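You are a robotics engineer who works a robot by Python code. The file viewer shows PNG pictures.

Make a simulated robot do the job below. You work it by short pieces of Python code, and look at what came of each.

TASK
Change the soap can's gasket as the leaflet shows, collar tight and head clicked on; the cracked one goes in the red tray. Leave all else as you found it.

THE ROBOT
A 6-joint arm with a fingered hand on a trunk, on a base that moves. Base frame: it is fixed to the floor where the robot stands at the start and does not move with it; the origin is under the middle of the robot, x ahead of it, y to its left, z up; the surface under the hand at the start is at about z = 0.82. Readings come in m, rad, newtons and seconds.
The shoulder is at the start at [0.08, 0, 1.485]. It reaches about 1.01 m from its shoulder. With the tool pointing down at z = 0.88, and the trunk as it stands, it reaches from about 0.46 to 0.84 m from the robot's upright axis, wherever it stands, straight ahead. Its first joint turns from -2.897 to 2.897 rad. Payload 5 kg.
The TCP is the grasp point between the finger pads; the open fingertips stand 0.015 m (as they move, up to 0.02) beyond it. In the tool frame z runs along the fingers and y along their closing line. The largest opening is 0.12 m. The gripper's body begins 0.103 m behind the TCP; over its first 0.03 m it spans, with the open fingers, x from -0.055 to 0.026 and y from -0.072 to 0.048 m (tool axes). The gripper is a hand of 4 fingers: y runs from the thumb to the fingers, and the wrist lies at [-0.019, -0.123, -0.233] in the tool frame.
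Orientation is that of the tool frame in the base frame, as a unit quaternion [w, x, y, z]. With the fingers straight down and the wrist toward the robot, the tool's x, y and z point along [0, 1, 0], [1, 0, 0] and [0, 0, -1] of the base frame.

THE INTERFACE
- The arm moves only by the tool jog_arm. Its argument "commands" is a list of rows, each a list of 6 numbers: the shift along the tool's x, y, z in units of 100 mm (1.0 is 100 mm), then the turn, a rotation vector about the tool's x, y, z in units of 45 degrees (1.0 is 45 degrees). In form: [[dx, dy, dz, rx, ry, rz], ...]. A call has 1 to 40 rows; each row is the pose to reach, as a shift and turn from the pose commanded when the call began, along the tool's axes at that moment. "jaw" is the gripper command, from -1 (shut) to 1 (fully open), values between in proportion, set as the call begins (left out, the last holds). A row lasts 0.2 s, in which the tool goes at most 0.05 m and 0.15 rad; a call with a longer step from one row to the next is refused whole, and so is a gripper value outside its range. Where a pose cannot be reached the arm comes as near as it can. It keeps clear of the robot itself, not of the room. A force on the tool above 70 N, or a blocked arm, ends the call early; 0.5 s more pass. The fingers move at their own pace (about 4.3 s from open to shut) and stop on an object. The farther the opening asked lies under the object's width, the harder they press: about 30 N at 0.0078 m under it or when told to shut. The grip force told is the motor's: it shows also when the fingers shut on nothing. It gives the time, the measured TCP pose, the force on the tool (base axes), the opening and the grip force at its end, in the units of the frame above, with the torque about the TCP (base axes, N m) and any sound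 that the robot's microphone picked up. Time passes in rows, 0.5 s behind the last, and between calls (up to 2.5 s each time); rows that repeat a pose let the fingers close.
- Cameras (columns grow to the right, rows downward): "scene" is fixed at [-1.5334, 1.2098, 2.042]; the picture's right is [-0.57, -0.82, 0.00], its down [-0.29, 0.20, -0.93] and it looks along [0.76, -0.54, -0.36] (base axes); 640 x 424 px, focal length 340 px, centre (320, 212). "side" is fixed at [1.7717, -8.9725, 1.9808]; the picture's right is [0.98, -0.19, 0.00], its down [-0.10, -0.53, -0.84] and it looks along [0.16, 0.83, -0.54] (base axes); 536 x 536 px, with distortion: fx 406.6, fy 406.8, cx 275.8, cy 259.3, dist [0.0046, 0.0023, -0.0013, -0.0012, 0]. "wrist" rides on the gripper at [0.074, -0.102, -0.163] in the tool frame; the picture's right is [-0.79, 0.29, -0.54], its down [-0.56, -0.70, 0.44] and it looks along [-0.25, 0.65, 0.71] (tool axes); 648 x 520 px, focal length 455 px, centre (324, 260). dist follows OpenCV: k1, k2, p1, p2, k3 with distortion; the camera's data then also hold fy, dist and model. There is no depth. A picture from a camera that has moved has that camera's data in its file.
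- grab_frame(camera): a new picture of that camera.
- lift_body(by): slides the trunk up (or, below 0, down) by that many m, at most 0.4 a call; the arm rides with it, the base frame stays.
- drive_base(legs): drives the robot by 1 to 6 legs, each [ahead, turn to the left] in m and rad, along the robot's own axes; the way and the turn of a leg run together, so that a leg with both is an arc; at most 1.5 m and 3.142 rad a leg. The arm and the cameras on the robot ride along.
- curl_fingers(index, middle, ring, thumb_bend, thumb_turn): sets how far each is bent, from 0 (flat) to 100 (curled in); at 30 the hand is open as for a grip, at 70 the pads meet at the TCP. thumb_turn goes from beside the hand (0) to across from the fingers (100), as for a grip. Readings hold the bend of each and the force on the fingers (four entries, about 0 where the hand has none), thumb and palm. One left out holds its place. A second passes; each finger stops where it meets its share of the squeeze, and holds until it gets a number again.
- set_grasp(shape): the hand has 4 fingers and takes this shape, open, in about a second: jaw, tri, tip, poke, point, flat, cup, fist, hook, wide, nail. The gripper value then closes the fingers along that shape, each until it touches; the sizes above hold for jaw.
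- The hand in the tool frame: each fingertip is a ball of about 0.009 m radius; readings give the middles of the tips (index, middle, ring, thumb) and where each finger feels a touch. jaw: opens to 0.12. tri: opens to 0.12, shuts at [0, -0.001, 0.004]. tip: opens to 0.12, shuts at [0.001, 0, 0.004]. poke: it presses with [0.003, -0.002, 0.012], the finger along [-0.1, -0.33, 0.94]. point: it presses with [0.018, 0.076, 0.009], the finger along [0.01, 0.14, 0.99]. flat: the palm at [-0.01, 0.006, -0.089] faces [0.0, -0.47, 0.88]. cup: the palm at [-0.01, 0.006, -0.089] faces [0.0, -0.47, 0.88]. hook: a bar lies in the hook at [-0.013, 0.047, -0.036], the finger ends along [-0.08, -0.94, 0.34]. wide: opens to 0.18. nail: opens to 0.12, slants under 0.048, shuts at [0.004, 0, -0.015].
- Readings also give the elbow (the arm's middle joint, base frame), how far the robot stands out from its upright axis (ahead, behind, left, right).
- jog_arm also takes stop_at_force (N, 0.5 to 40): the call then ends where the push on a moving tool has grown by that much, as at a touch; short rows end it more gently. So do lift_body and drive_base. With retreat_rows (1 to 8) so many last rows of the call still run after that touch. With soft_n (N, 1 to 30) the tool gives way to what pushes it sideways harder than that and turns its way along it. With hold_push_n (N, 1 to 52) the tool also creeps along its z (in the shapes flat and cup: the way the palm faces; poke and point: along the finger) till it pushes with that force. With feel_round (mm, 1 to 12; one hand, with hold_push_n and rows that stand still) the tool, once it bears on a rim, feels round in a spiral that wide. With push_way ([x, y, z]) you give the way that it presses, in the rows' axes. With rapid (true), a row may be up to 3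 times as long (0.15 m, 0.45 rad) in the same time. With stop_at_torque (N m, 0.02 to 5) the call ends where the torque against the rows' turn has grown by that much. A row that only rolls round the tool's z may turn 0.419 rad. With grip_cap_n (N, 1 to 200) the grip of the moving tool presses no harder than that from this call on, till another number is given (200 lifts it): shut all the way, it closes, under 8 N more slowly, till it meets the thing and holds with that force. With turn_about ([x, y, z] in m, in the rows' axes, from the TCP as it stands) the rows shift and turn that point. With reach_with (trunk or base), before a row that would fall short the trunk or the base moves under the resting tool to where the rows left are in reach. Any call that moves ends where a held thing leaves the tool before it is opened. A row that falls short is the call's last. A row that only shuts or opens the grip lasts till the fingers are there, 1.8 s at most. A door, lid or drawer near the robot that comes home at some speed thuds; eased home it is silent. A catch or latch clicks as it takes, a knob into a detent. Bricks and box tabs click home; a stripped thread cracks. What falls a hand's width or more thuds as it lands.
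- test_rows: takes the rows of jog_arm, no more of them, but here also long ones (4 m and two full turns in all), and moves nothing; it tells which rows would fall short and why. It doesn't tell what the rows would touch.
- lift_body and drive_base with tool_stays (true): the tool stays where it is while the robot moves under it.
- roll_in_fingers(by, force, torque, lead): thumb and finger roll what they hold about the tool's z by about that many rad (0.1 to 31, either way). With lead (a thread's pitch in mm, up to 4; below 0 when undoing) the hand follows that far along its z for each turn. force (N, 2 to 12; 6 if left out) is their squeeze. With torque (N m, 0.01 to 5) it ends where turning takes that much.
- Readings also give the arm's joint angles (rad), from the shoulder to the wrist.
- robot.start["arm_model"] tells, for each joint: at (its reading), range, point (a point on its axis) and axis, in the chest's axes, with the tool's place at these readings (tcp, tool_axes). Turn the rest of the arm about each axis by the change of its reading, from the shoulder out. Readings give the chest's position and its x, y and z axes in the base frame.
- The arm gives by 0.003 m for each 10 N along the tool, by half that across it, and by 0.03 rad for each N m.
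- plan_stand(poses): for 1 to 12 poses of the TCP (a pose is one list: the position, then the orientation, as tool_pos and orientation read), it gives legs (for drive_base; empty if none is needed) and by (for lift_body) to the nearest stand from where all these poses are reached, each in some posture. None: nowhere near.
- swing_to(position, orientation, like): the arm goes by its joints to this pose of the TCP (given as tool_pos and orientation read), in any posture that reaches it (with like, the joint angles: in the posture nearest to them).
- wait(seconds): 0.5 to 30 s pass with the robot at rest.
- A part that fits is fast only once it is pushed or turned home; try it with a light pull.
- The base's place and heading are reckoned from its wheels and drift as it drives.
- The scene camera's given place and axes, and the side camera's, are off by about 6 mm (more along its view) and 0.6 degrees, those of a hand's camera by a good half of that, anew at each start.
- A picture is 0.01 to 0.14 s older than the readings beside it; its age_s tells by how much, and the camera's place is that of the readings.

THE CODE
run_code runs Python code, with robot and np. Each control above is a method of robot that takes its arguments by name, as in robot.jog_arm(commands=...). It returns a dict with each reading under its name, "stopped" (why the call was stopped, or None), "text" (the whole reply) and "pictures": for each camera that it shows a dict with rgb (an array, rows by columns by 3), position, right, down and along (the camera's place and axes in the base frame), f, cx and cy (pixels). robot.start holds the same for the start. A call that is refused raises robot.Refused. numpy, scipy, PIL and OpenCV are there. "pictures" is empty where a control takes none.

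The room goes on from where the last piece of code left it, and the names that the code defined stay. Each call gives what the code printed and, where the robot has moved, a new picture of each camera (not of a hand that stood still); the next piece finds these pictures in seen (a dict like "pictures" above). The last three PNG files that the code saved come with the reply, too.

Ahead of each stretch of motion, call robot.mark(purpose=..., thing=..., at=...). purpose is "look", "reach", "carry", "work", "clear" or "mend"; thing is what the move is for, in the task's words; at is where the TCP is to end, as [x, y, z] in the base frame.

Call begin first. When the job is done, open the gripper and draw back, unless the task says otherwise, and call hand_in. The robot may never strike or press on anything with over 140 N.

Request:
begin()

```text
The code runs in /workdir/runs/start0.
time: 0.0
tool_pos: [0.6115, 0.3694, 1.1737]
orientation: [0.0, 0.707, 0.707, 0.001]
ft_force: [0.7, -0.3, -0.2]
moment: [0.0, 0.0, -0.05]
opening: 0.1195
finger_force: 0.1
shape: jaw
bend: [30.0, 30.0, 30.0, 30.0, 97.0]
finger forces: [0.0, 0.1, 0.0, 0.0, 0.0, 0.0]
fingertips: [[0.0081, 0.0677, 0.0036], [-0.0136, 0.0688, 0.0051], [-0.036, 0.0688, 0.0], [0.0003, -0.0694, 0.0024]]
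joint angles: [-0.709, 0.651, 0.0, 1.738, -0.419, -1.845, 0.48]
elbow: [0.2903, 0.1799, 1.1853]
trunk travel left (down, up): [-0.765, 0.075]
robot x, y, heading: [-0.0036, 0.0021, 0.0]
stands out: [0.704, 0.296, 0.46, 0.338]
chest position: [0.0008, 0.0001, 1.4857]
chest axes: [[1.0, 0.0, -0.0001], [0.0, 1.0, -0.0001], [0.0001, 0.0001, 1.0]]
at 0 s; pictures: scene, wrist, side
```

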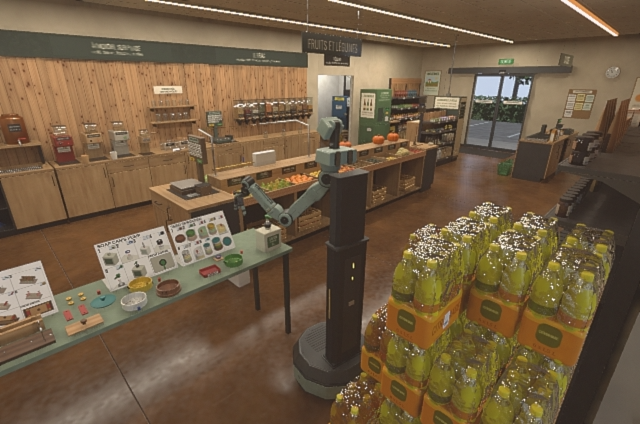

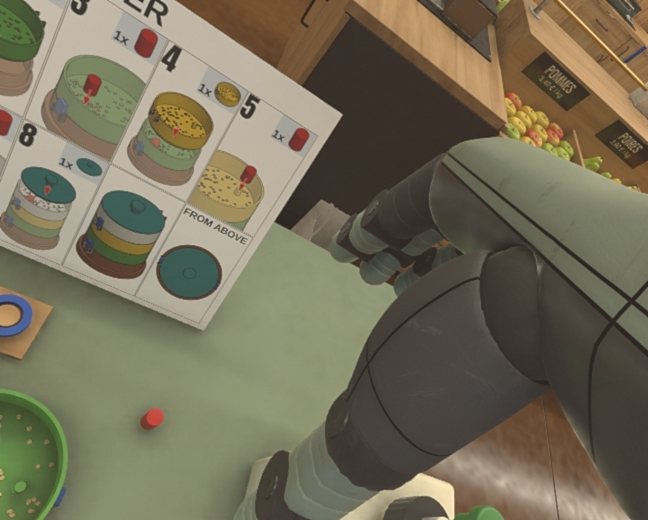

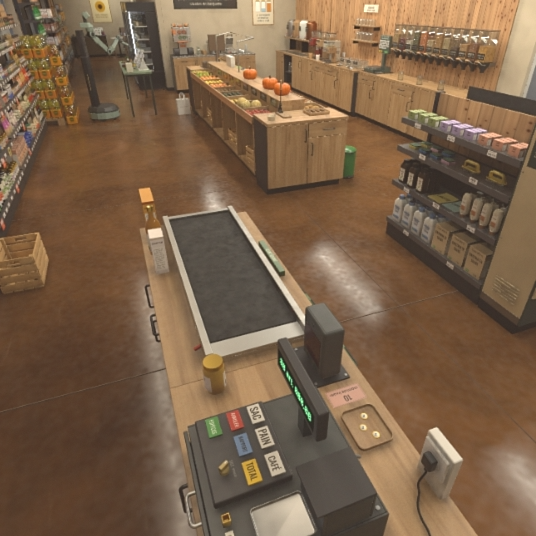

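```python
from PIL import Image
import cv2, json
print(robot.start.keys())
print(robot.start['arm_model'])
P=robot.start['pictures']
for k,v in P.items():
    print(k,{a:b for a,b in v.items() if a!='rgb'})
im=Image.fromarray(P['scene']['rgb'])
im.crop((80,190,310,330)).resize((1380,840),Image.LANCZOS).save('a.png')
im.crop((0,240,150,380)).resize((900,840),Image.LANCZOS).save('b.png')
Image.fromarray(P['side']['rgb']).crop((60,0,200,130)).resize((980,910),Image.LANCZOS).save('c.png')
```

```text
dict_keys(['stopped', 'text', 'time', 'tool_pos', 'orientation', 'ft_force', 'moment', 'opening', 'finger_force', 'shape', 'bend', 'finger forces', 'fingertips', 'joint angles', 'elbow', 'trunk travel left (down, up)', 'robot x, y, heading', 'stands out', 'chest position', 'chest axes', 'pictures', 'arm_model'])
{'at': [-0.70791, 0.65101, 0.0, 1.73765, -0.41801, -1.84429, 0.48049], 'range': [[-2.86234, 2.86234], [-1.15192, 2.16421], [0.0, 0.0], [0.03491, 2.56563], [-2.86234, 2.86234], [-2.00713, 2.00713], [-3.00197, 3.00197]], 'point': [[0.0799, -0.0002, 0.1051], [0.0799, -0.0002, 0.0001], [0.1361, 0.0479, -0.0971], [0.2907, 0.1803, -0.3003], [0.3687, 0.247, -0.2474], [0.4887, 0.3497, -0.0787], [0.5308, 0.3498, -0.1346]], 'axis': [[0.0001, 0.0001, -1.0], [0.6502, -0.7597, 0.0], [0.0, 0.0, 0.0], [0.6502, -0.7597, 0.0], [0.5195, 0.4445, 0.7298], [0.3692, -0.887, 0.2775], [0.6016, 0.0005, -0.7988]], 'slides': [False, False, False, False, False, False, False], 'tcp': [0.6116, 0.3693, -0.3117], 'tool_axes': [[0.0001, 1.0, 0.0007], [1.0, -0.0001, -0.0002], [-0.0002, 0.0007, -1.0]]}
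scene {'position': array([-1.5334,  1.2098,  2.042 ]), 'right': array([-0.5746, -0.8184,  0.    ]), 'down': array([-0.2919,  0.2049, -0.9342]), 'along': array([ 0.7646, -0.5368, -0.3567]), 'f': 339.8, 'cx': 320.0, 'cy': 212.0, 'age_s': 0.059}
wrist {'position': array([0.5104, 0.4426, 1.3362]), 'right': array([ 0.2886, -0.7888,  0.5427]), 'down': array([-0.7005, -0.5603, -0.4419]), 'along': array([ 0.6526, -0.2526, -0.7143]), 'f': 455.3, 'cx': 324.0, 'cy': 260.0, 'age_s': 0.036}
side {'position': array([ 1.7717, -8.9725,  1.9808]), 'right': array([ 0.9825, -0.1865,  0.    ]), 'down': array([-0.0998, -0.526 , -0.8446]), 'along': array([ 0.1575,  0.8298, -0.5354]), 'f': 406.6, 'cx': 275.8, 'cy': 259.3, 'fy': 406.8, 'dist': array([ 0.0046,  0.0023, -0.0013, -0.0012,  0.    ]), 'model': 'radial', 'age_s': 0.109}
at 0 s; pictures: a.png, b.png, c.png
```

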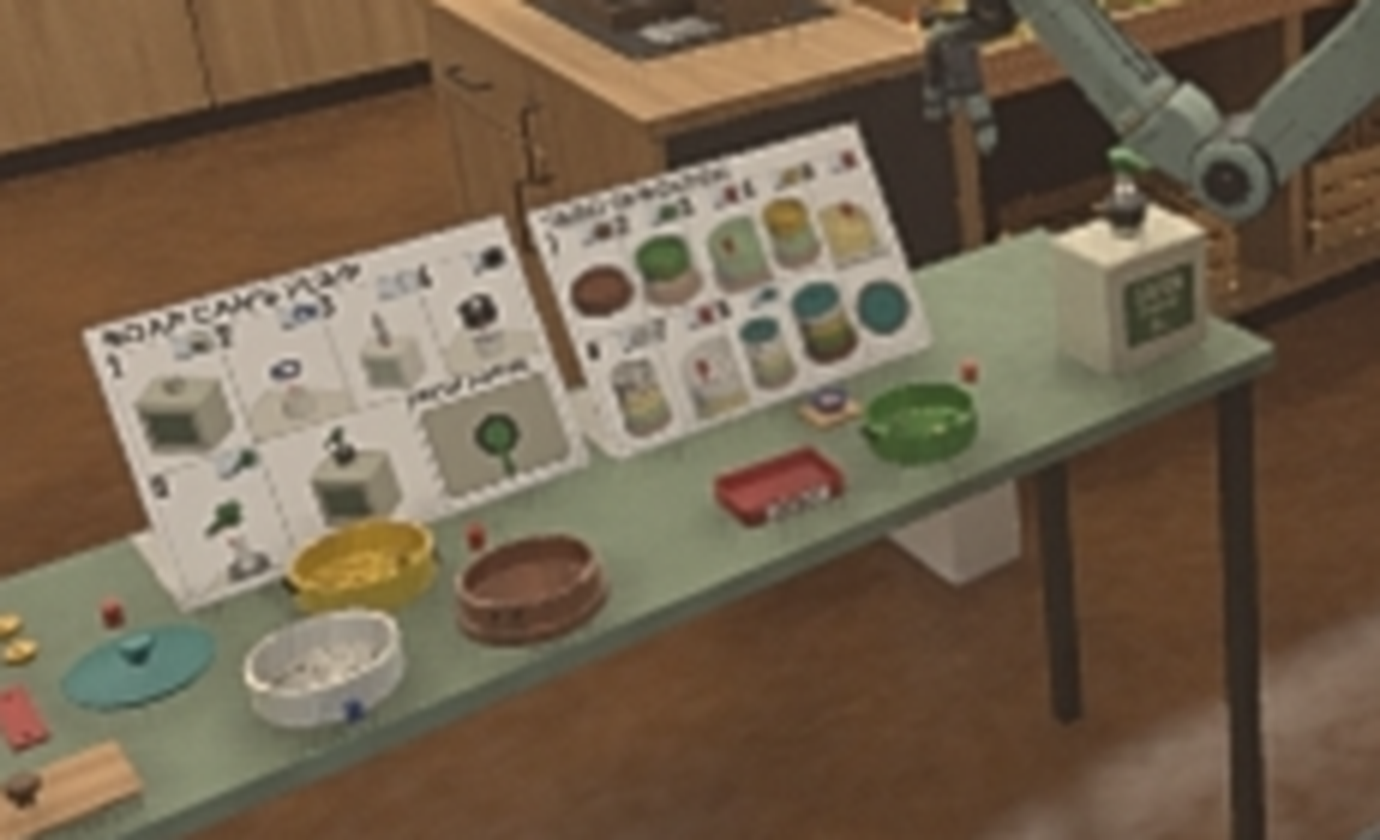

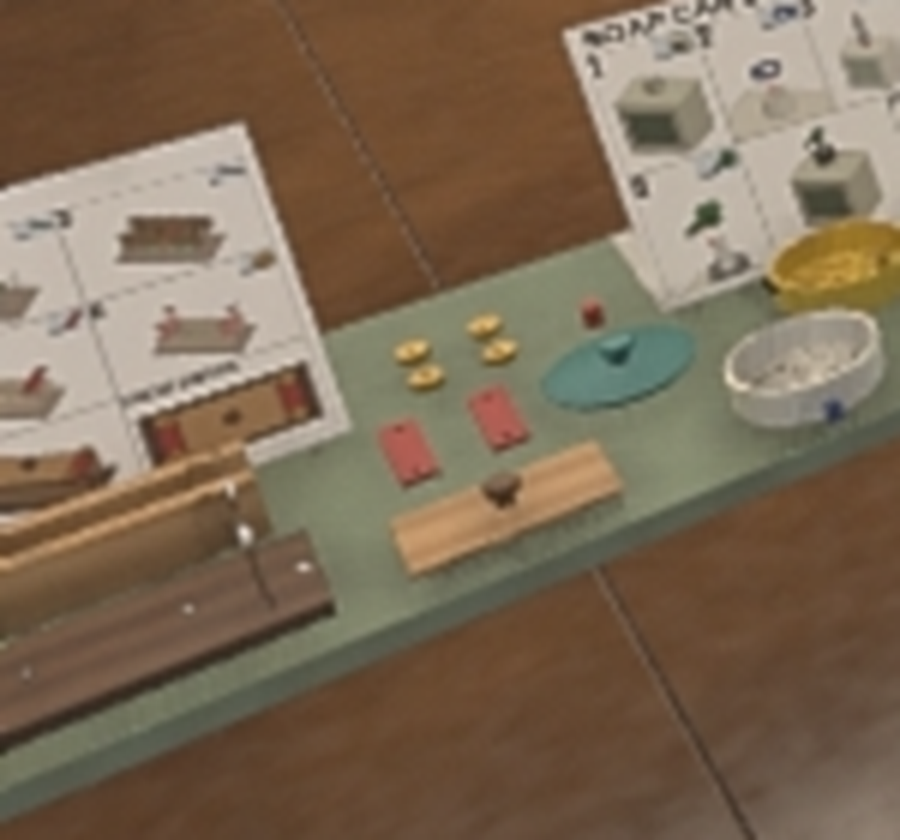

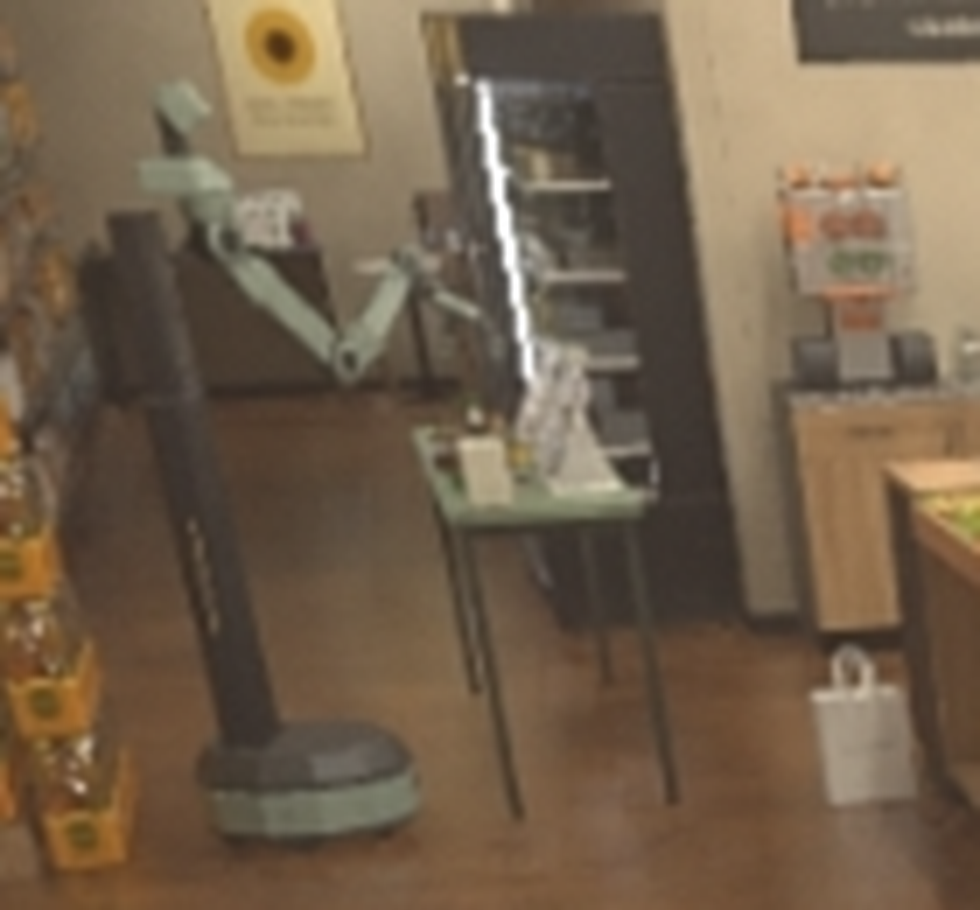

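```python
from scipy.spatial.transform import Rotation as Rot
np.set_printoptions(precision=4,suppress=True,linewidth=160)
def ray(c,u,v):
    d=np.array(c['along'])+np.array(c['right'])*(u-c['cx'])/c['f']+np.array(c['down'])*(v-c['cy'])/c.get('fy',c['f'])
    return np.array(c['position']),d/np.linalg.norm(d)
def onz(c,u,v,z):
    p,d=ray(c,u,v); return p+d*(z-p[2])/d[2]
def proj(c,X):
    d=np.array(X)-np.array(c['position']); z=d@np.array(c['along'])
    return np.stack([c['cx']+c['f']*(d@np.array(c['right']))/z, c['cy']+c.get('fy',c['f'])*(d@np.array(c['down']))/z],-1)
def tri(obs):
    A=np.zeros((3,3));b=np.zeros(3)
    for c,u,v in obs:
        p,d=ray(c,u,v);M=np.eye(3)-np.outer(d,d);A+=M;b+=M@p
    X=np.linalg.solve(A,b)
    return X,[proj(c,X)-[u,v] for c,u,v in obs]
S=P['scene'];W0=P['wrist']
def sc(x,y): return (80+x/6,190+y/6)
for n,(x,y) in dict(canFL=(1113,378),canFR=(1203,338),canBL=(1060,345),tabFR=(1273,345),tabBR=(1045,228),tabF=(130,835),tray=(780,490),gasket=(830,405),green=(920,440),peg=(968,378),leafBL=(187,608),leafBR=(590,462),leaf2BL=(615,457),leaf2BR=(932,345),brown=(530,605),yellow=(362,585),white=(322,685)).items():
    print(n,onz(S,*sc(x,y),0.82))
for n,(u,v) in dict(peg=(150,423),gasket=(8,315),leaf2BR=(203,330),green=(20,487),tabB=(275,223),tabB2=(330,255)).items():
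    print(n,onz(W0,u,v,0.82))
print(tri([(S,*sc(968,372)),(W0,152,418)]))
print(tri([(S,*sc(932,345)),(W0,203,330)]))
print(tri([(S,*sc(853,123)),(W0,341,115)]))
print(tri([(S,*sc(830,398)),(W0,8,314)]))
ims=[robot.grab_frame(camera='scene')['pictures']['scene']['rgb'].astype(float) for i in range(8)]
m=np.mean(ims,0).clip(0,255).astype(np.uint8)
Image.fromarray(m).crop((88,220,184,296)).resize((1152,912),Image.BICUBIC).save('a.png')
Image.fromarray(m).crop((230,190,300,265)).resize((980,1050),Image.BICUBIC).save('b.png')
```

```text
canFL [0.6052 0.2185 0.82  ]
canFR [0.6389 0.0694 0.82  ]
canBL [0.7293 0.2338 0.82  ]
tabFR [0.5678 0.0038 0.82  ]
tabBR [1.096  0.0857 0.82  ]
tabF [0.3265 1.3173 0.82  ]
tray [0.5771 0.6562 0.82  ]
gasket [0.7428 0.5389 0.82  ]
green [0.5949 0.4805 0.82  ]
peg [0.7116 0.37   0.82  ]
leafBL [0.6979 1.2396 0.82  ]
leafBR [0.7689 0.819  0.82  ]
leaf2BL [0.764  0.7918 0.82  ]
leaf2BR [0.8263 0.372  0.82  ]
brown [0.4982 0.9456 0.82  ]
yellow [0.6399 1.083  0.82  ]
white [0.4706 1.1448 0.82  ]
peg [0.6498 0.3701 0.82  ]
gasket [0.6763 0.5451 0.82  ]
leaf2BR [0.7713 0.3707 0.82  ]
green [0.5544 0.4405 0.82  ]
tabB [0.9857 0.357  0.82  ]
tabB2 [0.9985 0.2538 0.82  ]
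(array([0.6458, 0.3849, 0.8628]), [array([ 1.1589, -0.1706]), array([-5.8718, -6.5223])])
(array([0.7589, 0.3849, 0.8525]), [array([ 1.3956, -0.077 ]), array([-5.6447, -7.1761])])
(array([0.8918, 0.4099, 1.1119]), [array([1.8426, 1.1221]), array([ -1.5633, -18.2981])])
(array([0.6694, 0.548 , 0.8624]), [array([1.6489, 0.3316]), array([ -6.5283, -11.3965])])
at 0 s; pictures: a.png, b.png
```

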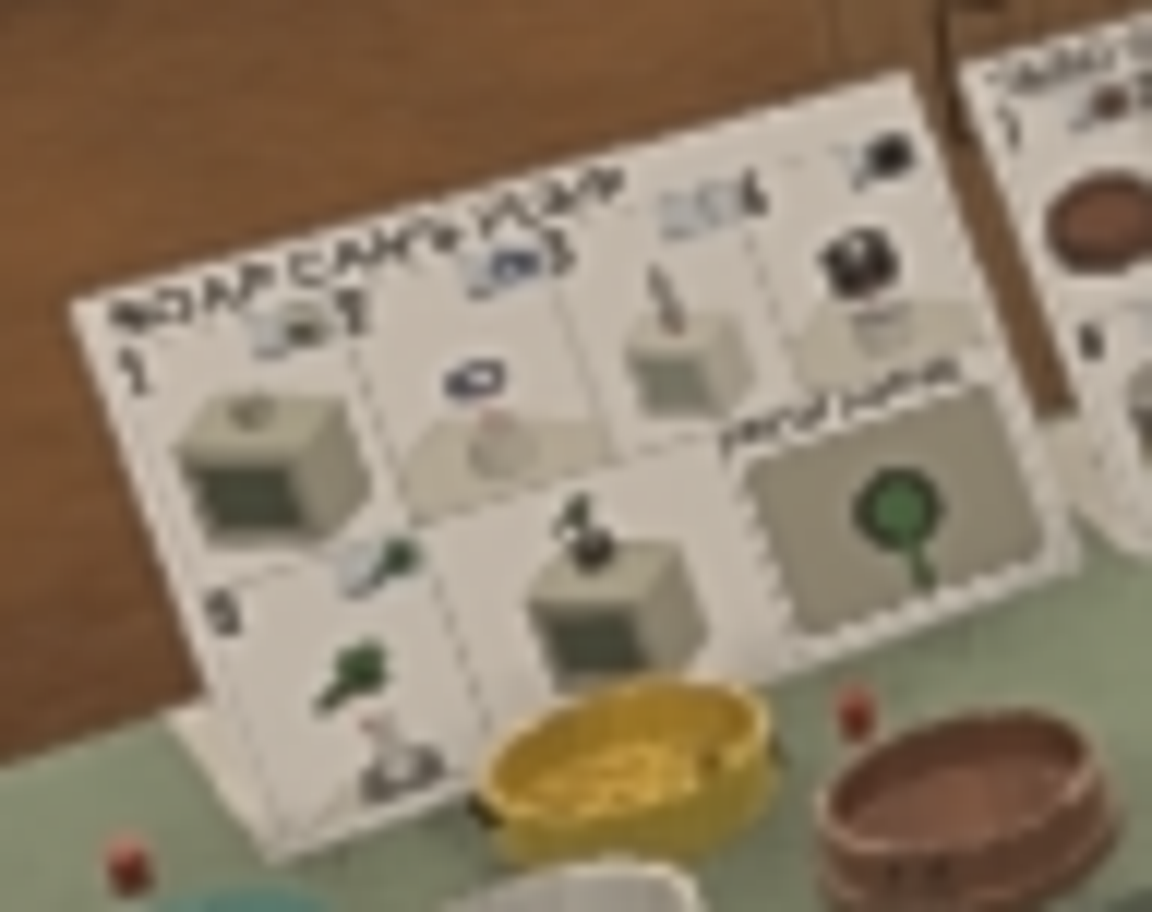

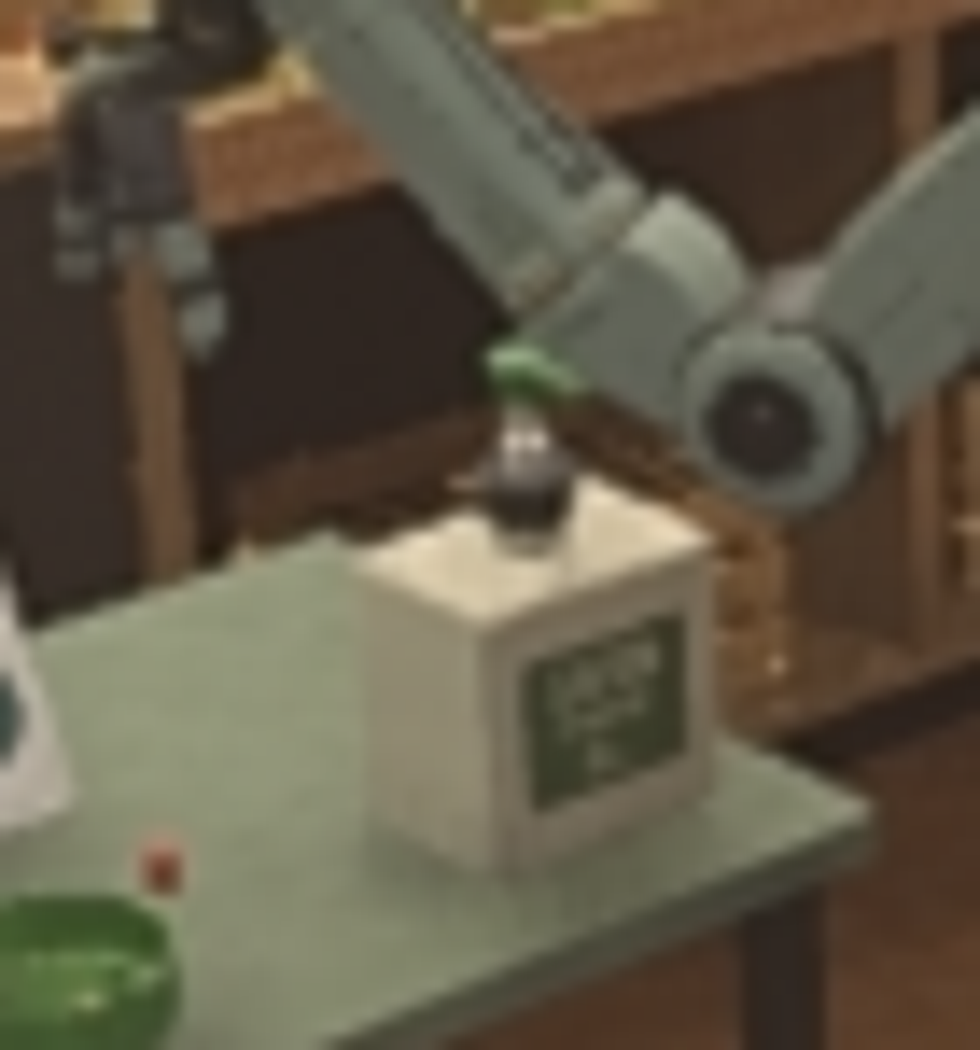

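```python
from scipy.optimize import least_squares
from scipy.spatial.transform import Slerp
AM=robot.start['arm_model']
def q2R(q): return Rot.from_quat([q[1],q[2],q[3],q[0]]).as_matrix()
def R2q(R):
    x,y,z,w=Rot.from_matrix(R).as_quat(); return [float(w),float(x),float(y),float(z)]
R0=np.array([[0,1,0],[1,0,0],[0,0,-1.]]).T
def Rz(d): return Rot.from_euler('z',d,degrees=True).as_matrix()
def Rx(d): return Rot.from_euler('x',d,degrees=True).as_matrix()
def Ry(d): return Rot.from_euler('y',d,degrees=True).as_matrix()
def Rd(yaw): return Rz(yaw)@R0
last=robot.start
def fk(q,chest=None,cax=None):
    chest=np.array(last['chest position']) if chest is None else chest
    C=np.array(last['chest axes']).T if cax is None else cax
    R=np.eye(3);t=np.zeros(3);pts=[]
    for i in range(7):
        p=np.array(AM['point'][i]);pts.append(chest+C@(R@p+t))
        if i==2: continue
        a=np.array(AM['axis'][i]);a=a/np.linalg.norm(a)
        Ri=Rot.from_rotvec(a*(q[i]-AM['at'][i])).as_matrix()
        t=t+R@(p-Ri@p);R=R@Ri
    return chest+C@(R@np.array(AM['tcp'])+t), C@R@np.array(AM['tool_axes']).T, np.array(pts)
IDX=[0,1,3,4,5,6]
LO=np.array([AM['range'][i][0] for i in IDX]);HI=np.array([AM['range'][i][1] for i in IDX])
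def ik(p,R,q0=None,chest=None,cax=None):
    q0=np.array(last['joint angles'] if q0 is None else q0,float)
    def f(x):
        q=np.zeros(7);q[IDX]=x;pp,RR,_=fk(q,chest,cax)
        return np.r_[pp-p,0.3*Rot.from_matrix(RR@R.T).as_rotvec()]
    s=least_squares(f,np.clip(q0[IDX],LO+1e-4,HI-1e-4),bounds=(LO,HI))
    q=np.zeros(7);q[IDX]=s.x
    return q,np.linalg.norm(s.fun)
Rt=q2R(robot.start['orientation']);pt=np.array(robot.start['tool_pos'])
CAMP=Rt.T@(W0['position']-pt);CAMR=Rt.T@np.array([W0['right'],W0['down'],W0['along']]).T
print(CAMP,CAMR.T)
def camat(p,R):
    M=R@CAMR
    return dict(position=p+R@CAMP,right=M[:,0],down=M[:,1],along=M[:,2],f=455.3,cx=324.,cy=260.)
leaf=np.array([[0.645,1.24,0.82],[0.715,0.82,0.82],[0.85,0.84,1.08],[0.78,1.26,1.08]])
others=np.array([[0.525,0.655,0.82],[0.676,0.545,0.82]])
for p,R in [([0.50,0.72,1.15],Rd(50)),([0.50,0.75,1.12],Rd(40)),([0.50,0.75,1.12],Rd(40)@Rx(-15)),([0.5,0.72,1.15],Rd(40)@Rx(-15)),([0.5,0.72,1.15],Rd(35)@Rx(-10))]:
    p=np.array(p);c=camat(p,R);q,e=ik(p,R)
    print(p,c['position'],c['along'],q,round(e,4));print(proj(c,leaf).round().tolist(),proj(c,others).round().tolist())
```

```text
[ 0.0734 -0.1009 -0.1625] [[-0.788   0.2894 -0.5434]
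 [-0.5609 -0.7011  0.4401]
 [-0.2536  0.6516  0.7149]]
[0.5  0.72 1.15] [0.3789 0.6899 1.3125] [ 0.6131  0.3361 -0.7149] [-1.046   1.0534  0.      0.8217 -0.11   -1.2384  0.1748] 0.0
[[185.0, 76.0], [294.0, 330.0], [507.0, 222.0], [345.0, -55.0]] [[173.0, 520.0], [332.0, 579.0]]
[0.5  0.75 1.12] [0.3755 0.7414 1.2825] [ 0.6622  0.2246 -0.7149] [-1.0956  1.2455  0.      0.3234 -0.2841 -0.9806  0.4845] 0.0
[[131.0, 53.0], [295.0, 319.0], [508.0, 183.0], [296.0, -118.0]] [[206.0, 541.0], [370.0, 563.0]]
[0.5  0.75 1.12] [0.3459 0.7166 1.2509] [ 0.7869  0.3292 -0.5219] [-1.1272  0.9196  0.      0.8919 -0.4031 -0.9894  0.5045] 0.0
[[76.0, 135.0], [253.0, 387.0], [448.0, 234.0], [237.0, -7.0]] [[170.0, 652.0], [358.0, 658.0]]
[0.5  0.72 1.15] [0.3459 0.6866 1.2809] [ 0.7869  0.3292 -0.5219] [-1.1077  0.8505  0.      1.1208 -0.3541 -1.1311  0.4171] 0.0
[[63.0, 136.0], [230.0, 377.0], [414.0, 231.0], [217.0, -0.0]] [[139.0, 618.0], [323.0, 630.0]]
[0.5  0.72 1.15] [0.3534 0.707  1.2926] [ 0.7728  0.2315 -0.5909] [-1.1172  0.9281  0.      1.0082 -0.3889 -1.2093  0.5053] 0.0
[[45.0, 98.0], [233.0, 342.0], [414.0, 193.0], [198.0, -59.0]] [[160.0, 571.0], [330.0, 571.0]]
at 0 s; pictures: none, as the robot has not moved
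```

```python
for p,R in [([0.46,0.70,1.15],Rd(32)@Rx(-5)),([0.45,0.68,1.15],Rd(35)@Rx(-5)),([0.45,0.70,1.17],Rd(35)@Rx(-5)),([0.47,0.70,1.19],Rd(38)@Rx(-5)),([0.47,0.72,1.19],Rd(38)@Rx(-5)),([0.47,0.72,1.2],Rd(38))]:
    p=np.array(p);c=camat(p,R);q,e=ik(p,R)
    print(p,c['position'],c['along'],q,round(e,4),fk(q)[2][3]);print(proj(c,leaf).round().tolist(),proj(c,others).round().tolist())
```

```text
[0.46 0.7  1.15] [0.3239 0.7015 1.3031] [ 0.7377  0.1619 -0.6554] [-1.1549  0.8918  0.      1.1233 -0.392  -1.3893  0.5415] 0.0 [0.2185 0.312  1.2602]
[[65.0, 56.0], [255.0, 290.0], [427.0, 145.0], [209.0, -113.0]] [[201.0, 486.0], [349.0, 490.0]]
[0.45 0.68 1.15] [0.314  0.6744 1.3031] [ 0.7282  0.2003 -0.6554] [-1.1459  0.8221  0.      1.2658 -0.3514 -1.4373  0.4634] 0.0 [0.2145 0.2956 1.237 ]
[[89.0, 53.0], [262.0, 282.0], [434.0, 144.0], [233.0, -104.0]] [[200.0, 466.0], [346.0, 482.0]]
[0.45 0.7  1.17] [0.314  0.6944 1.3231] [ 0.7282  0.2003 -0.6554] [-1.1584  0.8928  0.      1.1838 -0.3595 -1.4305  0.4778] 0.0 [0.2175 0.3126 1.2605]
[[92.0, 74.0], [262.0, 301.0], [431.0, 167.0], [233.0, -78.0]] [[201.0, 488.0], [345.0, 500.0]]
[0.47 0.7  1.19] [0.3344 0.6873 1.3431] [ 0.7167  0.2381 -0.6554] [-1.1202  0.9316  0.      1.166  -0.303  -1.4248  0.3956] 0.0 [0.233  0.3148 1.2739]
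[[97.0, 89.0], [252.0, 318.0], [424.0, 191.0], [238.0, -53.0]] [[177.0, 507.0], [325.0, 525.0]]
[0.47 0.72 1.19] [0.3344 0.7073 1.3431] [ 0.7167  0.2381 -0.6554] [-1.133   0.9837  0.      1.0554 -0.3141 -1.3725  0.4245] 0.0 [0.2334 0.3263 1.2925]
[[101.0, 99.0], [258.0, 330.0], [432.0, 203.0], [244.0, -43.0]] [[185.0, 526.0], [333.0, 541.0]]
[0.47 0.72 1.2 ] [0.3453 0.7158 1.3625] [ 0.6696  0.2013 -0.7149] [-1.1202  1.066   0.      0.9463 -0.2718 -1.4231  0.415 ] 0.0 [0.244  0.3375 1.3227]
[[119.0, 75.0], [270.0, 309.0], [446.0, 188.0], [260.0, -73.0]] [[196.0, 494.0], [337.0, 513.0]]
at 0 s; pictures: none, as the robot has not moved
```

```python
pc=np.array(robot.start['tool_pos']);Rc=q2R(robot.start['orientation'])
LOG=[];PIC={}
def pose(r=None):
    r=r or last; return np.array(r['tool_pos']),q2R(r['orientation'])
def brief(r,full=False):
    p,R=pose(r)
    print('t',r['time'],'stopped',r['stopped'],'pos',p,'dp',(p-pc)*1000,'dR',np.degrees(Rot.from_matrix(R@Rc.T).as_rotvec()).round(2))
    print('  F',r['ft_force'],'M',r['moment'],'open',r['opening'],'grip',r['finger_force'],'ff',r['finger forces'],'q',r['joint angles'])
    known=('time','tool_pos','orientation','ft_force','moment','opening','finger_force','shape','bend','finger forces','fingertips','joint angles','elbow','trunk travel','robot x','stands out','chest')
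    for l in r['text'].splitlines():
        if full or not l.startswith(known): print('  >',l)
def rows_of(poses):
    return [list(map(float,np.r_[Rc.T@(p-pc)/0.1,Rot.from_matrix(Rc.T@R).as_rotvec()/(np.pi/4)])) for p,R in poses]
def path(wps,v=0.035,w=0.11,blend=0.0,ease=True,start=None):
    """waypoints -> poses, eased; corners rounded"""
    W=[start or (pc,Rc)]+[(np.array(p,float),R) for p,R in wps]
    seg=[max(np.linalg.norm(b[0]-a[0])/v,Rot.from_matrix(b[1]@a[1].T).magnitude()/w,1e-6) for a,b in zip(W,W[1:])]
    T=np.r_[0,np.cumsum(seg)];tot=T[-1]
    sl=Slerp(T,Rot.from_matrix([x[1] for x in W]));PP=np.array([x[0] for x in W])
    if ease and tot>2:
        n=int(np.ceil(tot+1.5));sp=np.ones(n);sp[0]=sp[-1]=0.45;sp[1]=min(sp[1],0.8);sp[-2]=min(sp[-2],0.8)
    else:
        n=max(1,int(np.ceil(tot-1e-6)));sp=np.ones(n)
    ts=np.cumsum(sp)/sp.sum()*tot;out=[]
    for t in ts:
        t=min(t,tot);h=min(blend,t,tot-t);tt=np.clip(np.linspace(t-h,t+h,9),0,tot)
        p=np.array([np.interp(tt,T,PP[:,k]).mean() for k in range(3)])
        out.append((p,sl(tt).mean().as_matrix()))
    return out
def run(poses,show=True,**kw):
    global pc,Rc,last
    r=robot.jog_arm(commands=rows_of(poses),**kw);last=r;LOG.append({k:v for k,v in r.items() if k!='pictures'})
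    if r['stopped'] or any(k in kw for k in('hold_push_n','soft_n')): pc,Rc=pose(r)
    else: pc,Rc=poses[-1][0].copy(),poses[-1][1].copy()
    if show: brief(r)
    return r
def go(p,R=None,v=0.035,w=0.11,**kw):
    return run(path([(p,Rc if R is None else R)],v,w),**kw)
def other(r,sync=False):
    global last,pc,Rc
    last=r;LOG.append({k:v for k,v in r.items() if k!='pictures'})
    if sync: pc,Rc=pose(r)
    brief(r);return r
def zoom(c,box,s,name='a.png',pts=None,grid=None,gamma=1.0):
    a=c['rgb'] if isinstance(c,dict) else c
    if gamma!=1: a=(255*(a/255.)**gamma)
    a=np.asarray(a).clip(0,255).astype(np.uint8)
    im=np.array(Image.fromarray(a).crop(box).resize((int((box[2]-box[0])*s),int((box[3]-box[1])*s)),Image.BICUBIC))
    X=lambda u:int(round((u-box[0])*s));Y=lambda v:int(round((v-box[1])*s))
    if grid:
        for u in range(int(np.ceil(box[0]/grid)*grid),box[2],grid):
            cv2.line(im,(X(u),0),(X(u),8),(255,255,0),1);cv2.putText(im,str(u),(X(u)+2,20),0,0.4,(255,255,0),1)
        for v in range(int(np.ceil(box[1]/grid)*grid),box[3],grid):
            cv2.line(im,(0,Y(v)),(8,Y(v)),(255,255,0),1);cv2.putText(im,str(v),(10,Y(v)+4),0,0.4,(255,255,0),1)
    if pts is not None:
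        for u,v in np.array(pts).reshape(-1,2):
            if abs(u)<5000 and abs(v)<5000: cv2.circle(im,(X(u),Y(v)),1,(255,0,255),-1)
    Image.fromarray(im).save(name)
def avg(cam='wrist',n=6):
    L=[robot.grab_frame(camera=cam)['pictures'][cam] for i in range(n)]
    c=dict(L[-1]);c['rgb']=np.mean([l['rgb'].astype(float) for l in L],0);return c
tgt=np.array([0.47,0.70,1.19]);R=Rd(36)@Rx(-13)
ps=path([(tgt,R)])
print(robot.test_rows(commands=rows_of(ps))['text'])
robot.mark(purpose='look',thing="the soap can's leaflet",at=tgt.tolist())
r=run(ps)
PIC['leaf']=avg()
```

```text
every row is in reach
fingertips at the last pose, as now bent (base frame): [[0.52, 0.746, 1.201], [0.534, 0.729, 1.2], [0.546, 0.71, 1.205], [0.416, 0.661, 1.172]]
t 3.0 stopped None pos [0.4704 0.701  1.1884] dp [ 0.4  1.  -1.6] dR [-0.13 -0.03  0.13]
  F [0.1, -0.6, 0.6] M [-0.02, 0.07, 0.03] open 0.1196 grip 0.1 ff [0.0, 0.0, 0.0, 0.1, 0.0, 0.1] q [-1.148, 0.846, 0.0, 1.274, -0.401, -1.337, 0.449]
  > joints allow a turn about the tool's z of: [1.047, -1.571]
at 3 s; pictures: scene, wrist, side
```

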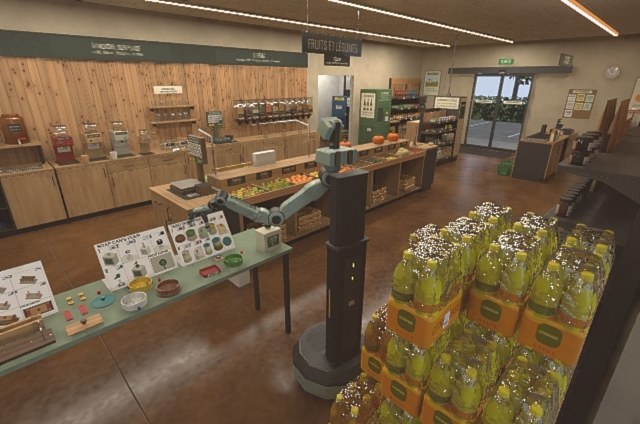

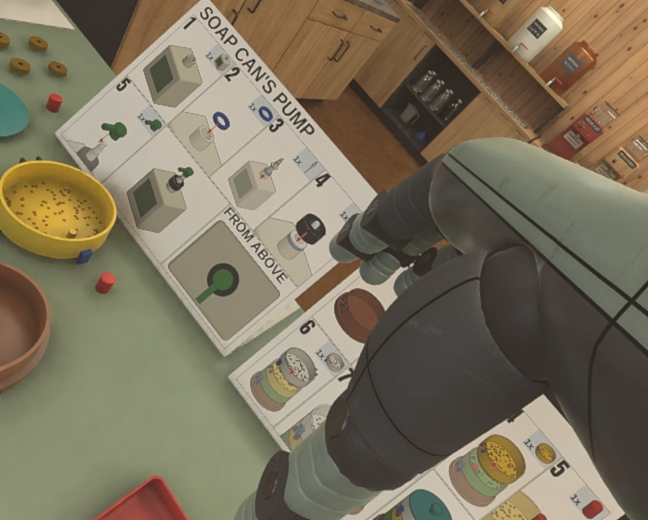

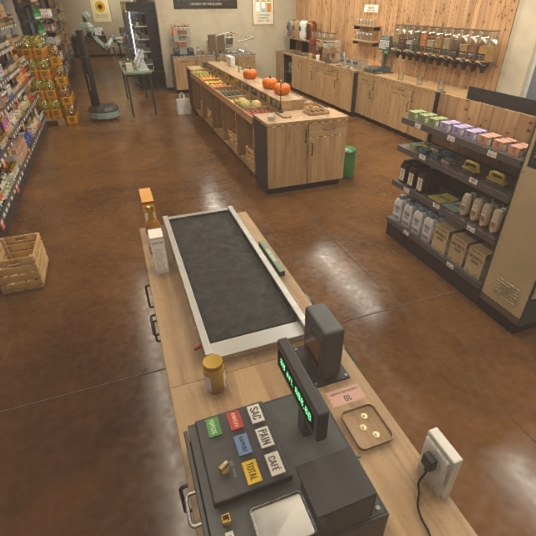

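```python
c=PIC['leaf']
src=np.float32([[205,-3],[408,227],[225,357],[55,133]]);dst=np.float32([[20,20],[1420,20],[1420,1010],[20,1010]])
H=cv2.getPerspectiveTransform(src,dst)
w=cv2.warpPerspective(c['rgb'].astype(np.float32),H,(1440,1030),flags=cv2.INTER_CUBIC)
w=(w-30)*1.45
Image.fromarray(w.clip(0,255).astype(np.uint8)).save('a.png')
Image.fromarray(w.clip(0,255).astype(np.uint8)).crop((700,100,1400,570)).resize((1400,940),Image.BICUBIC).save('b.png')
```

```text
at 3 s; pictures: a.png, b.png
```

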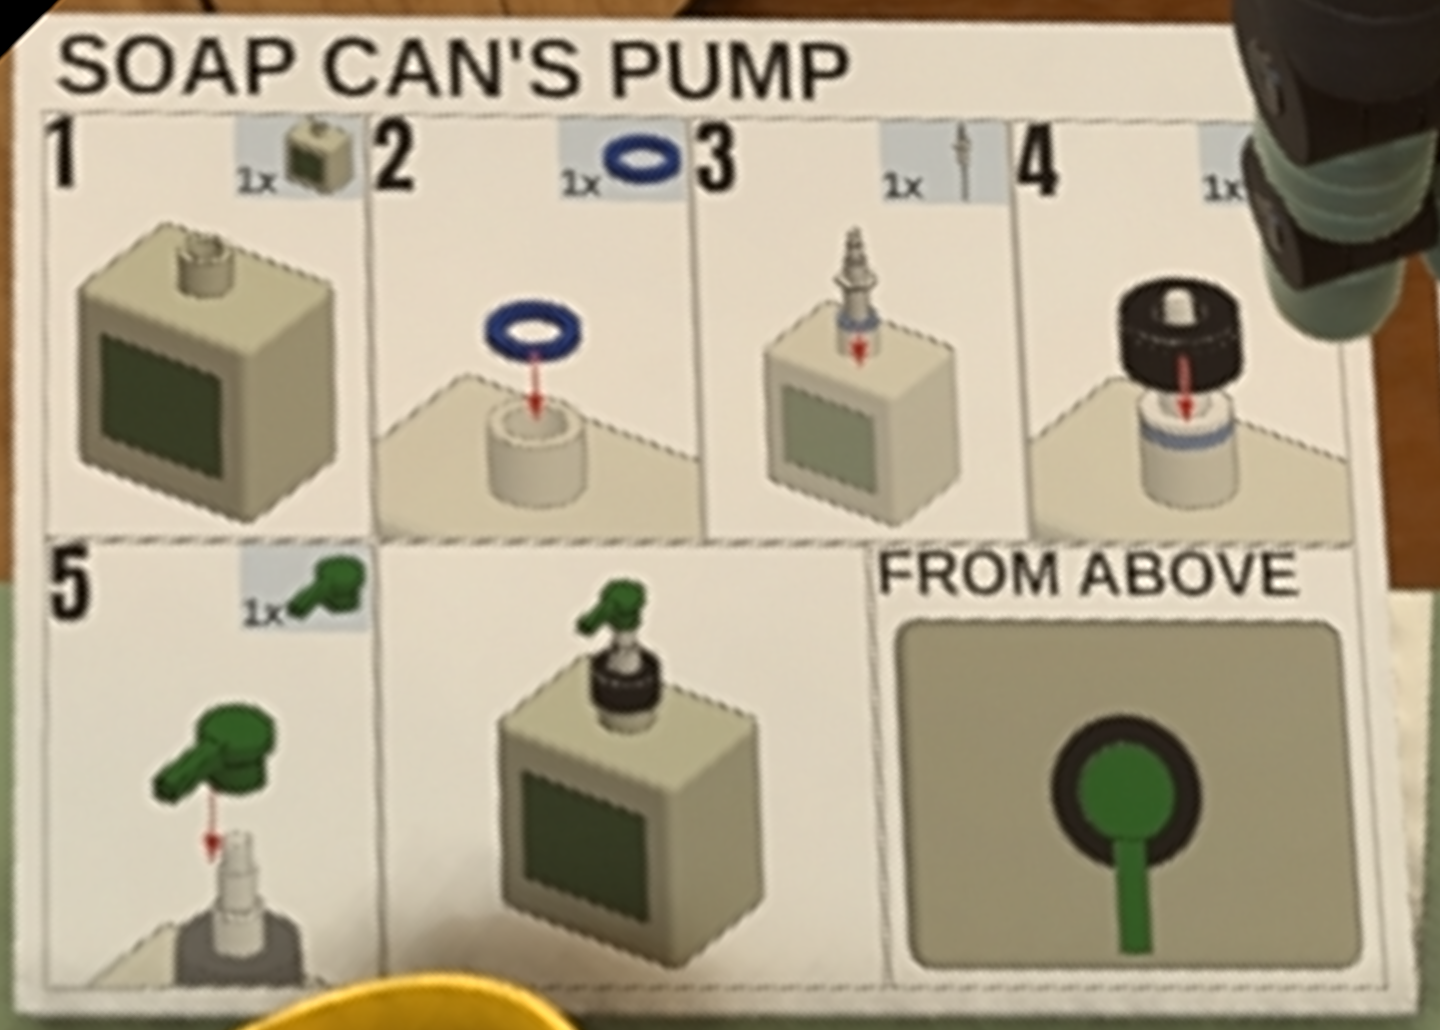

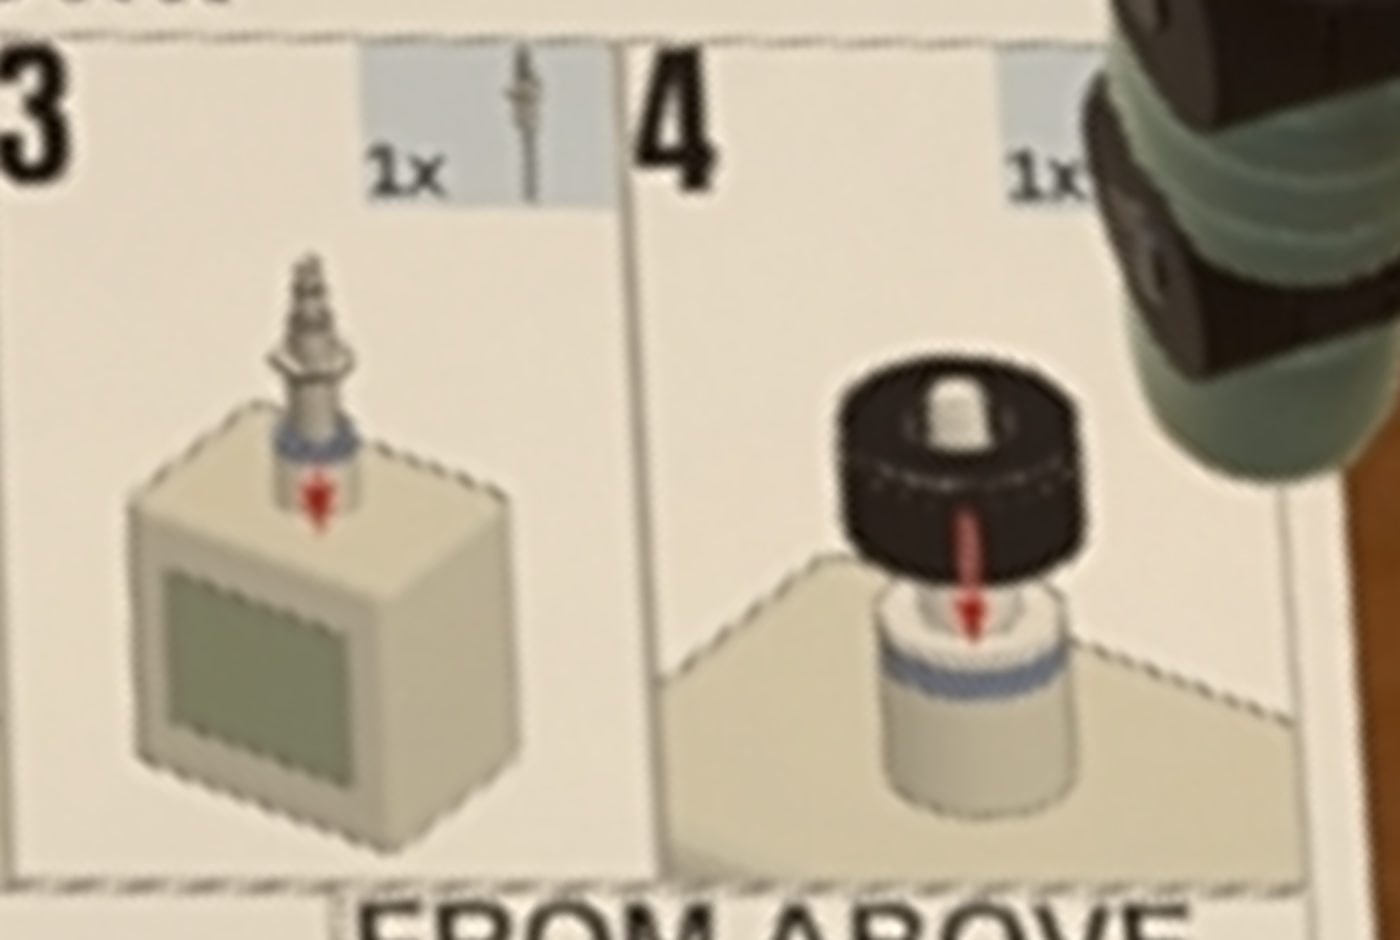

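```python
W1=PIC['leaf']
print(tri([(S,230+515/14,190+352/14),(W0,487,520)]))
print('peg2',tri([(S,88+855/12,220+712/12),(W1,106,283)]),onz(W1,104,288,0.82))
print('leaf corners',onz(W1,225,357,0.82),onz(W1,55,133,0.82),onz(W1,229,377,0.82),onz(W1,157,476,0.84))
print('can top corners',onz(W0,253,461,0.97),onz(W0,453,487,0.97))
for up in (0,0.07):
  ch=np.array(last['chest position'])+[0,0,up]
  for p in ([0.62,0.15,1.05],[0.62,0.15,1.0],[0.62,0.15,1.2],[0.55,0.3,0.83]):
    p=np.array(p);out=[]
    for sgn in (1,-1):
        q,e=ik(p,Rd(10),robot.start['joint angles'],ch);y=10
        while abs(y)<300:
            q2,e=ik(p,Rd(y+sgn*5),q,ch)
            if e>1e-3:break
            q=q2;y+=sgn*5
        out.append((y,q.round(2).tolist()))
    print(up,p,out)
print(last['chest position'],last['trunk travel left (down, up)'])
```

```text
(array([0.6141, 0.1889, 1.1161]), [array([-0.5135,  0.7642]), array([11.1567,  2.7124])])
peg2 (array([0.6059, 0.9626, 0.847 ]), [array([1.756 , 0.9888]), array([ 3.3131, -9.626 ])]) [0.6065 0.9585 0.82  ]
leaf corners [0.7172 0.8152 0.82  ] [0.6492 1.2366 0.82  ] [0.7066 0.7874 0.82  ] [0.554  0.7209 0.84  ]
can top corners [0.6203 0.3037 0.97  ] [0.691  0.0883 0.97  ]
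0 [0.62 0.15 1.05] [(100, [-0.06, 0.59, 0.0, 1.44, 0.72, -2.0, -1.37]), (-60, [-0.49, 0.45, 0.0, 1.67, -0.72, -1.99, 1.19])]
0 [0.62 0.15 1.  ] [(115, [-0.08, 0.63, 0.0, 1.2, 0.67, -2.0, -1.7]), (-75, [-0.49, 0.49, 0.0, 1.46, -0.7, -2.01, 1.52])]
0 [0.62 0.15 1.2 ] [(40, [-0.12, 0.57, 0.0, 2.03, 0.37, -2.0, -0.32]), (0, [-0.3, 0.53, 0.0, 2.11, -0.2, -2.01, 0.16])]
0 [0.55 0.3  0.83] [(135, [-0.38, 0.76, 0.0, 0.46, 0.59, -1.52, -2.1]), (-90, [-0.75, 0.8, 0.0, 0.38, -0.46, -1.64, 2.4])]
0.07 [0.62 0.15 1.05] [(125, [-0.1, 0.68, 0.0, 1.05, 0.62, -2.01, -1.89]), (-80, [-0.49, 0.5, 0.0, 1.37, -0.68, -2.0, 1.63])]
0.07 [0.62 0.15 1.  ] [(165, [-0.2, 0.98, 0.0, 0.31, 0.29, -1.88, -2.67]), (-100, [-0.47, 0.61, 0.0, 1.04, -0.56, -2.01, 2.07])]
0.07 [0.62 0.15 1.2 ] [(75, [-0.05, 0.56, 0.0, 1.75, 0.68, -1.99, -0.87]), (-40, [-0.46, 0.48, 0.0, 1.91, -0.65, -2.0, 0.76])]
0.07 [0.55 0.3  0.83] [(110, [-0.35, 0.68, 0.0, 0.38, 0.71, -1.17, -1.9]), (-65, [-0.79, 0.76, 0.0, 0.21, -0.63, -1.29, 2.2])]
[0.0008, 0.0001, 1.4857] [-0.765, 0.075]
at 3 s; pictures: none, as the robot has not moved
```

```python
tgt=np.array([0.57,0.17,1.19]);R=Rd(25)
print(proj(camat(tgt,R),np.array([[0.62,0.17,1.09],[0.62,0.17,0.98],[0.55,0.24,0.82],[0.65,0.37,0.82],[0.57,0.08,0.98]])))
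robot.mark(purpose='reach',thing="the soap can's head",at=tgt.tolist())
r=other(robot.lift_body(by=0.07));pc=pc+[0,0,0.07];print(pc,r['chest position'])
ps=path([(tgt,R)],v=0.04)
t=robot.test_rows(commands=rows_of(ps))['text'];print(t)
if t.startswith('every'):
    r=run(ps);PIC['c1']=avg();print(r['chest position'])
```

```text
[[285.6564 358.0501]
 [222.8882 395.2234]
 [ 67.7517 416.8386]
 [ 89.3848 270.3432]
 [242.3969 531.745 ]]
t 4.3 stopped None pos [0.4703 0.7005 1.2587] dp [ 0.3  0.5 68.7] dR [0.02 0.02 0.15]
  F [0.4, -0.1, -0.9] M [-0.01, 0.02, 0.03] open 0.1196 grip 0.2 ff [0.0, 0.0, 0.0, 0.0, 0.0, 0.0] q [-1.147, 0.846, 0.0, 1.274, -0.4, -1.337, 0.449]
[0.47 0.7  1.26] [-0.0002, 0.0004, 1.5545]
every row is in reach
fingertips at the last pose, as now bent (base frame): [[0.629, 0.207, 1.185], [0.639, 0.187, 1.184], [0.648, 0.167, 1.189], [0.507, 0.141, 1.187]]
t 8.1 stopped None pos [0.572  0.1704 1.1906] dp [2.  0.4 0.6] dR [ 0.   -0.    0.07]
  F [-0.7, -0.2, -0.6] M [0.01, 0.03, -0.01] open 0.1196 grip 0.0 ff [0.0, 0.0, 0.0, 0.0, 0.0, 0.1] q [-0.255, 0.314, 0.0, 2.168, 0.113, -1.845, -0.115]
  > joints allow a turn about the tool's z of: [0.873, -0.873]
[-0.0002, 0.0002, 1.5545]
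at 8 s; pictures: scene, wrist, side
```

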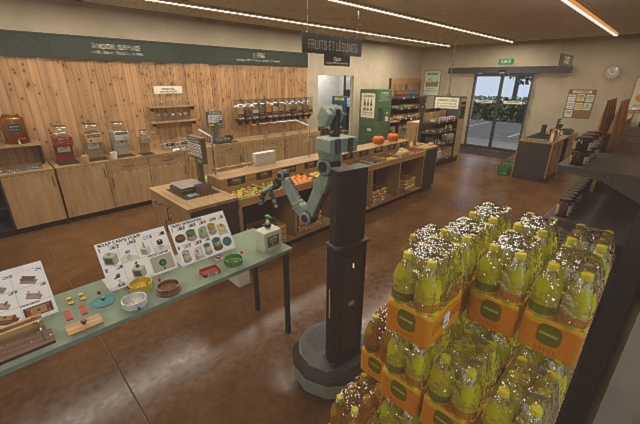

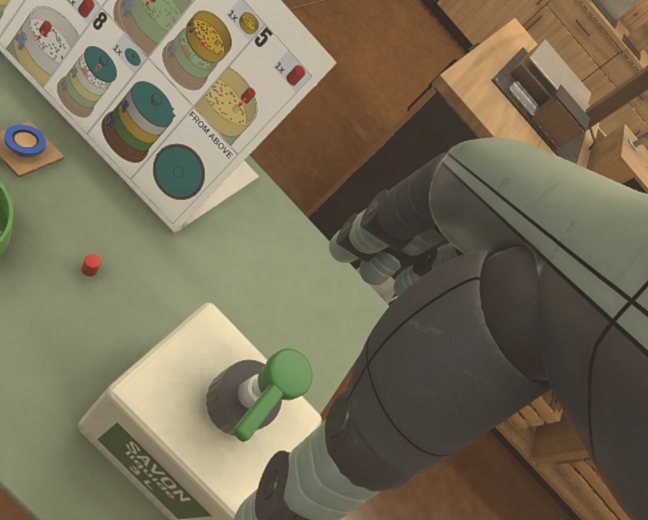

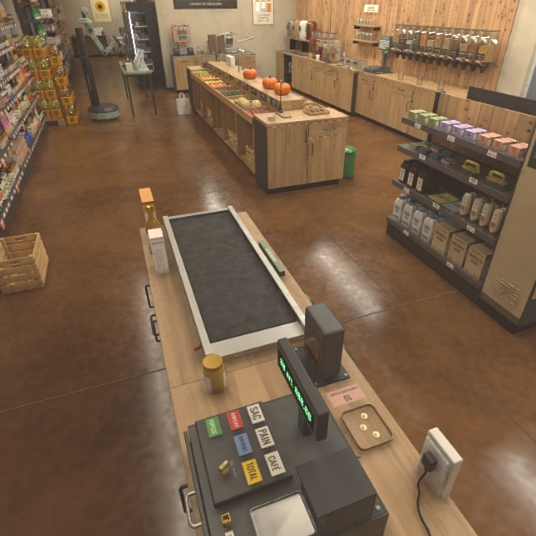

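```python
C1=PIC['c1']
zoom(C1,(190,330,330,460),7,'a.png',grid=10)
zoom(W0,(230,440,520,520),5,'b.png',grid=10)
print('peg',tri([(W0,153,415.5),(C1,92.5,261.5)]))
print('leaf2BR',tri([(W0,203,330),(C1,175,232)]))
print('leaf2TR',tri([(W0,342,115),(C1,336,62)]))
print('gasket',tri([(W0,8,313),(C1,25,139)]))
print('card',tri([(W0,53,307),(C1,64,155)]),tri([(W0,21,359),(C1,20,175)]))
print('can BL',tri([(W0,253,461),(C1,209,302)]))
zoom(C1,(0,100,280,340),5,'c.png',grid=10)
```

```text
peg (array([0.6504, 0.3745, 0.8414]), [array([-0.9067,  0.9465]), array([ 1.1237, -0.2907])])
leaf2BR (array([0.7657, 0.3722, 0.8299]), [array([-0.3598,  0.3524]), array([ 0.4334, -0.1058])])
leaf2TR (array([0.9091, 0.3953, 1.088 ]), [array([-0.0417,  0.0368]), array([0.0594, 0.0498])])
gasket (array([0.6667, 0.5411, 0.8478]), [array([-2.159 ,  1.6942]), array([ 2.155 , -0.3162])])
card (array([0.698 , 0.516 , 0.8371]), [array([-0.6182,  0.498 ]), array([ 0.6468, -0.0707])]) (array([0.6427, 0.5075, 0.8315]), [array([-0.5141,  0.4019]), array([ 0.5378, -0.0209])])
can BL (array([0.664 , 0.2668, 0.9181]), [array([ 25.9556, -20.5924]), array([-29.879 ,   5.5036])])
at 8 s; pictures: a.png, b.png, c.png
```

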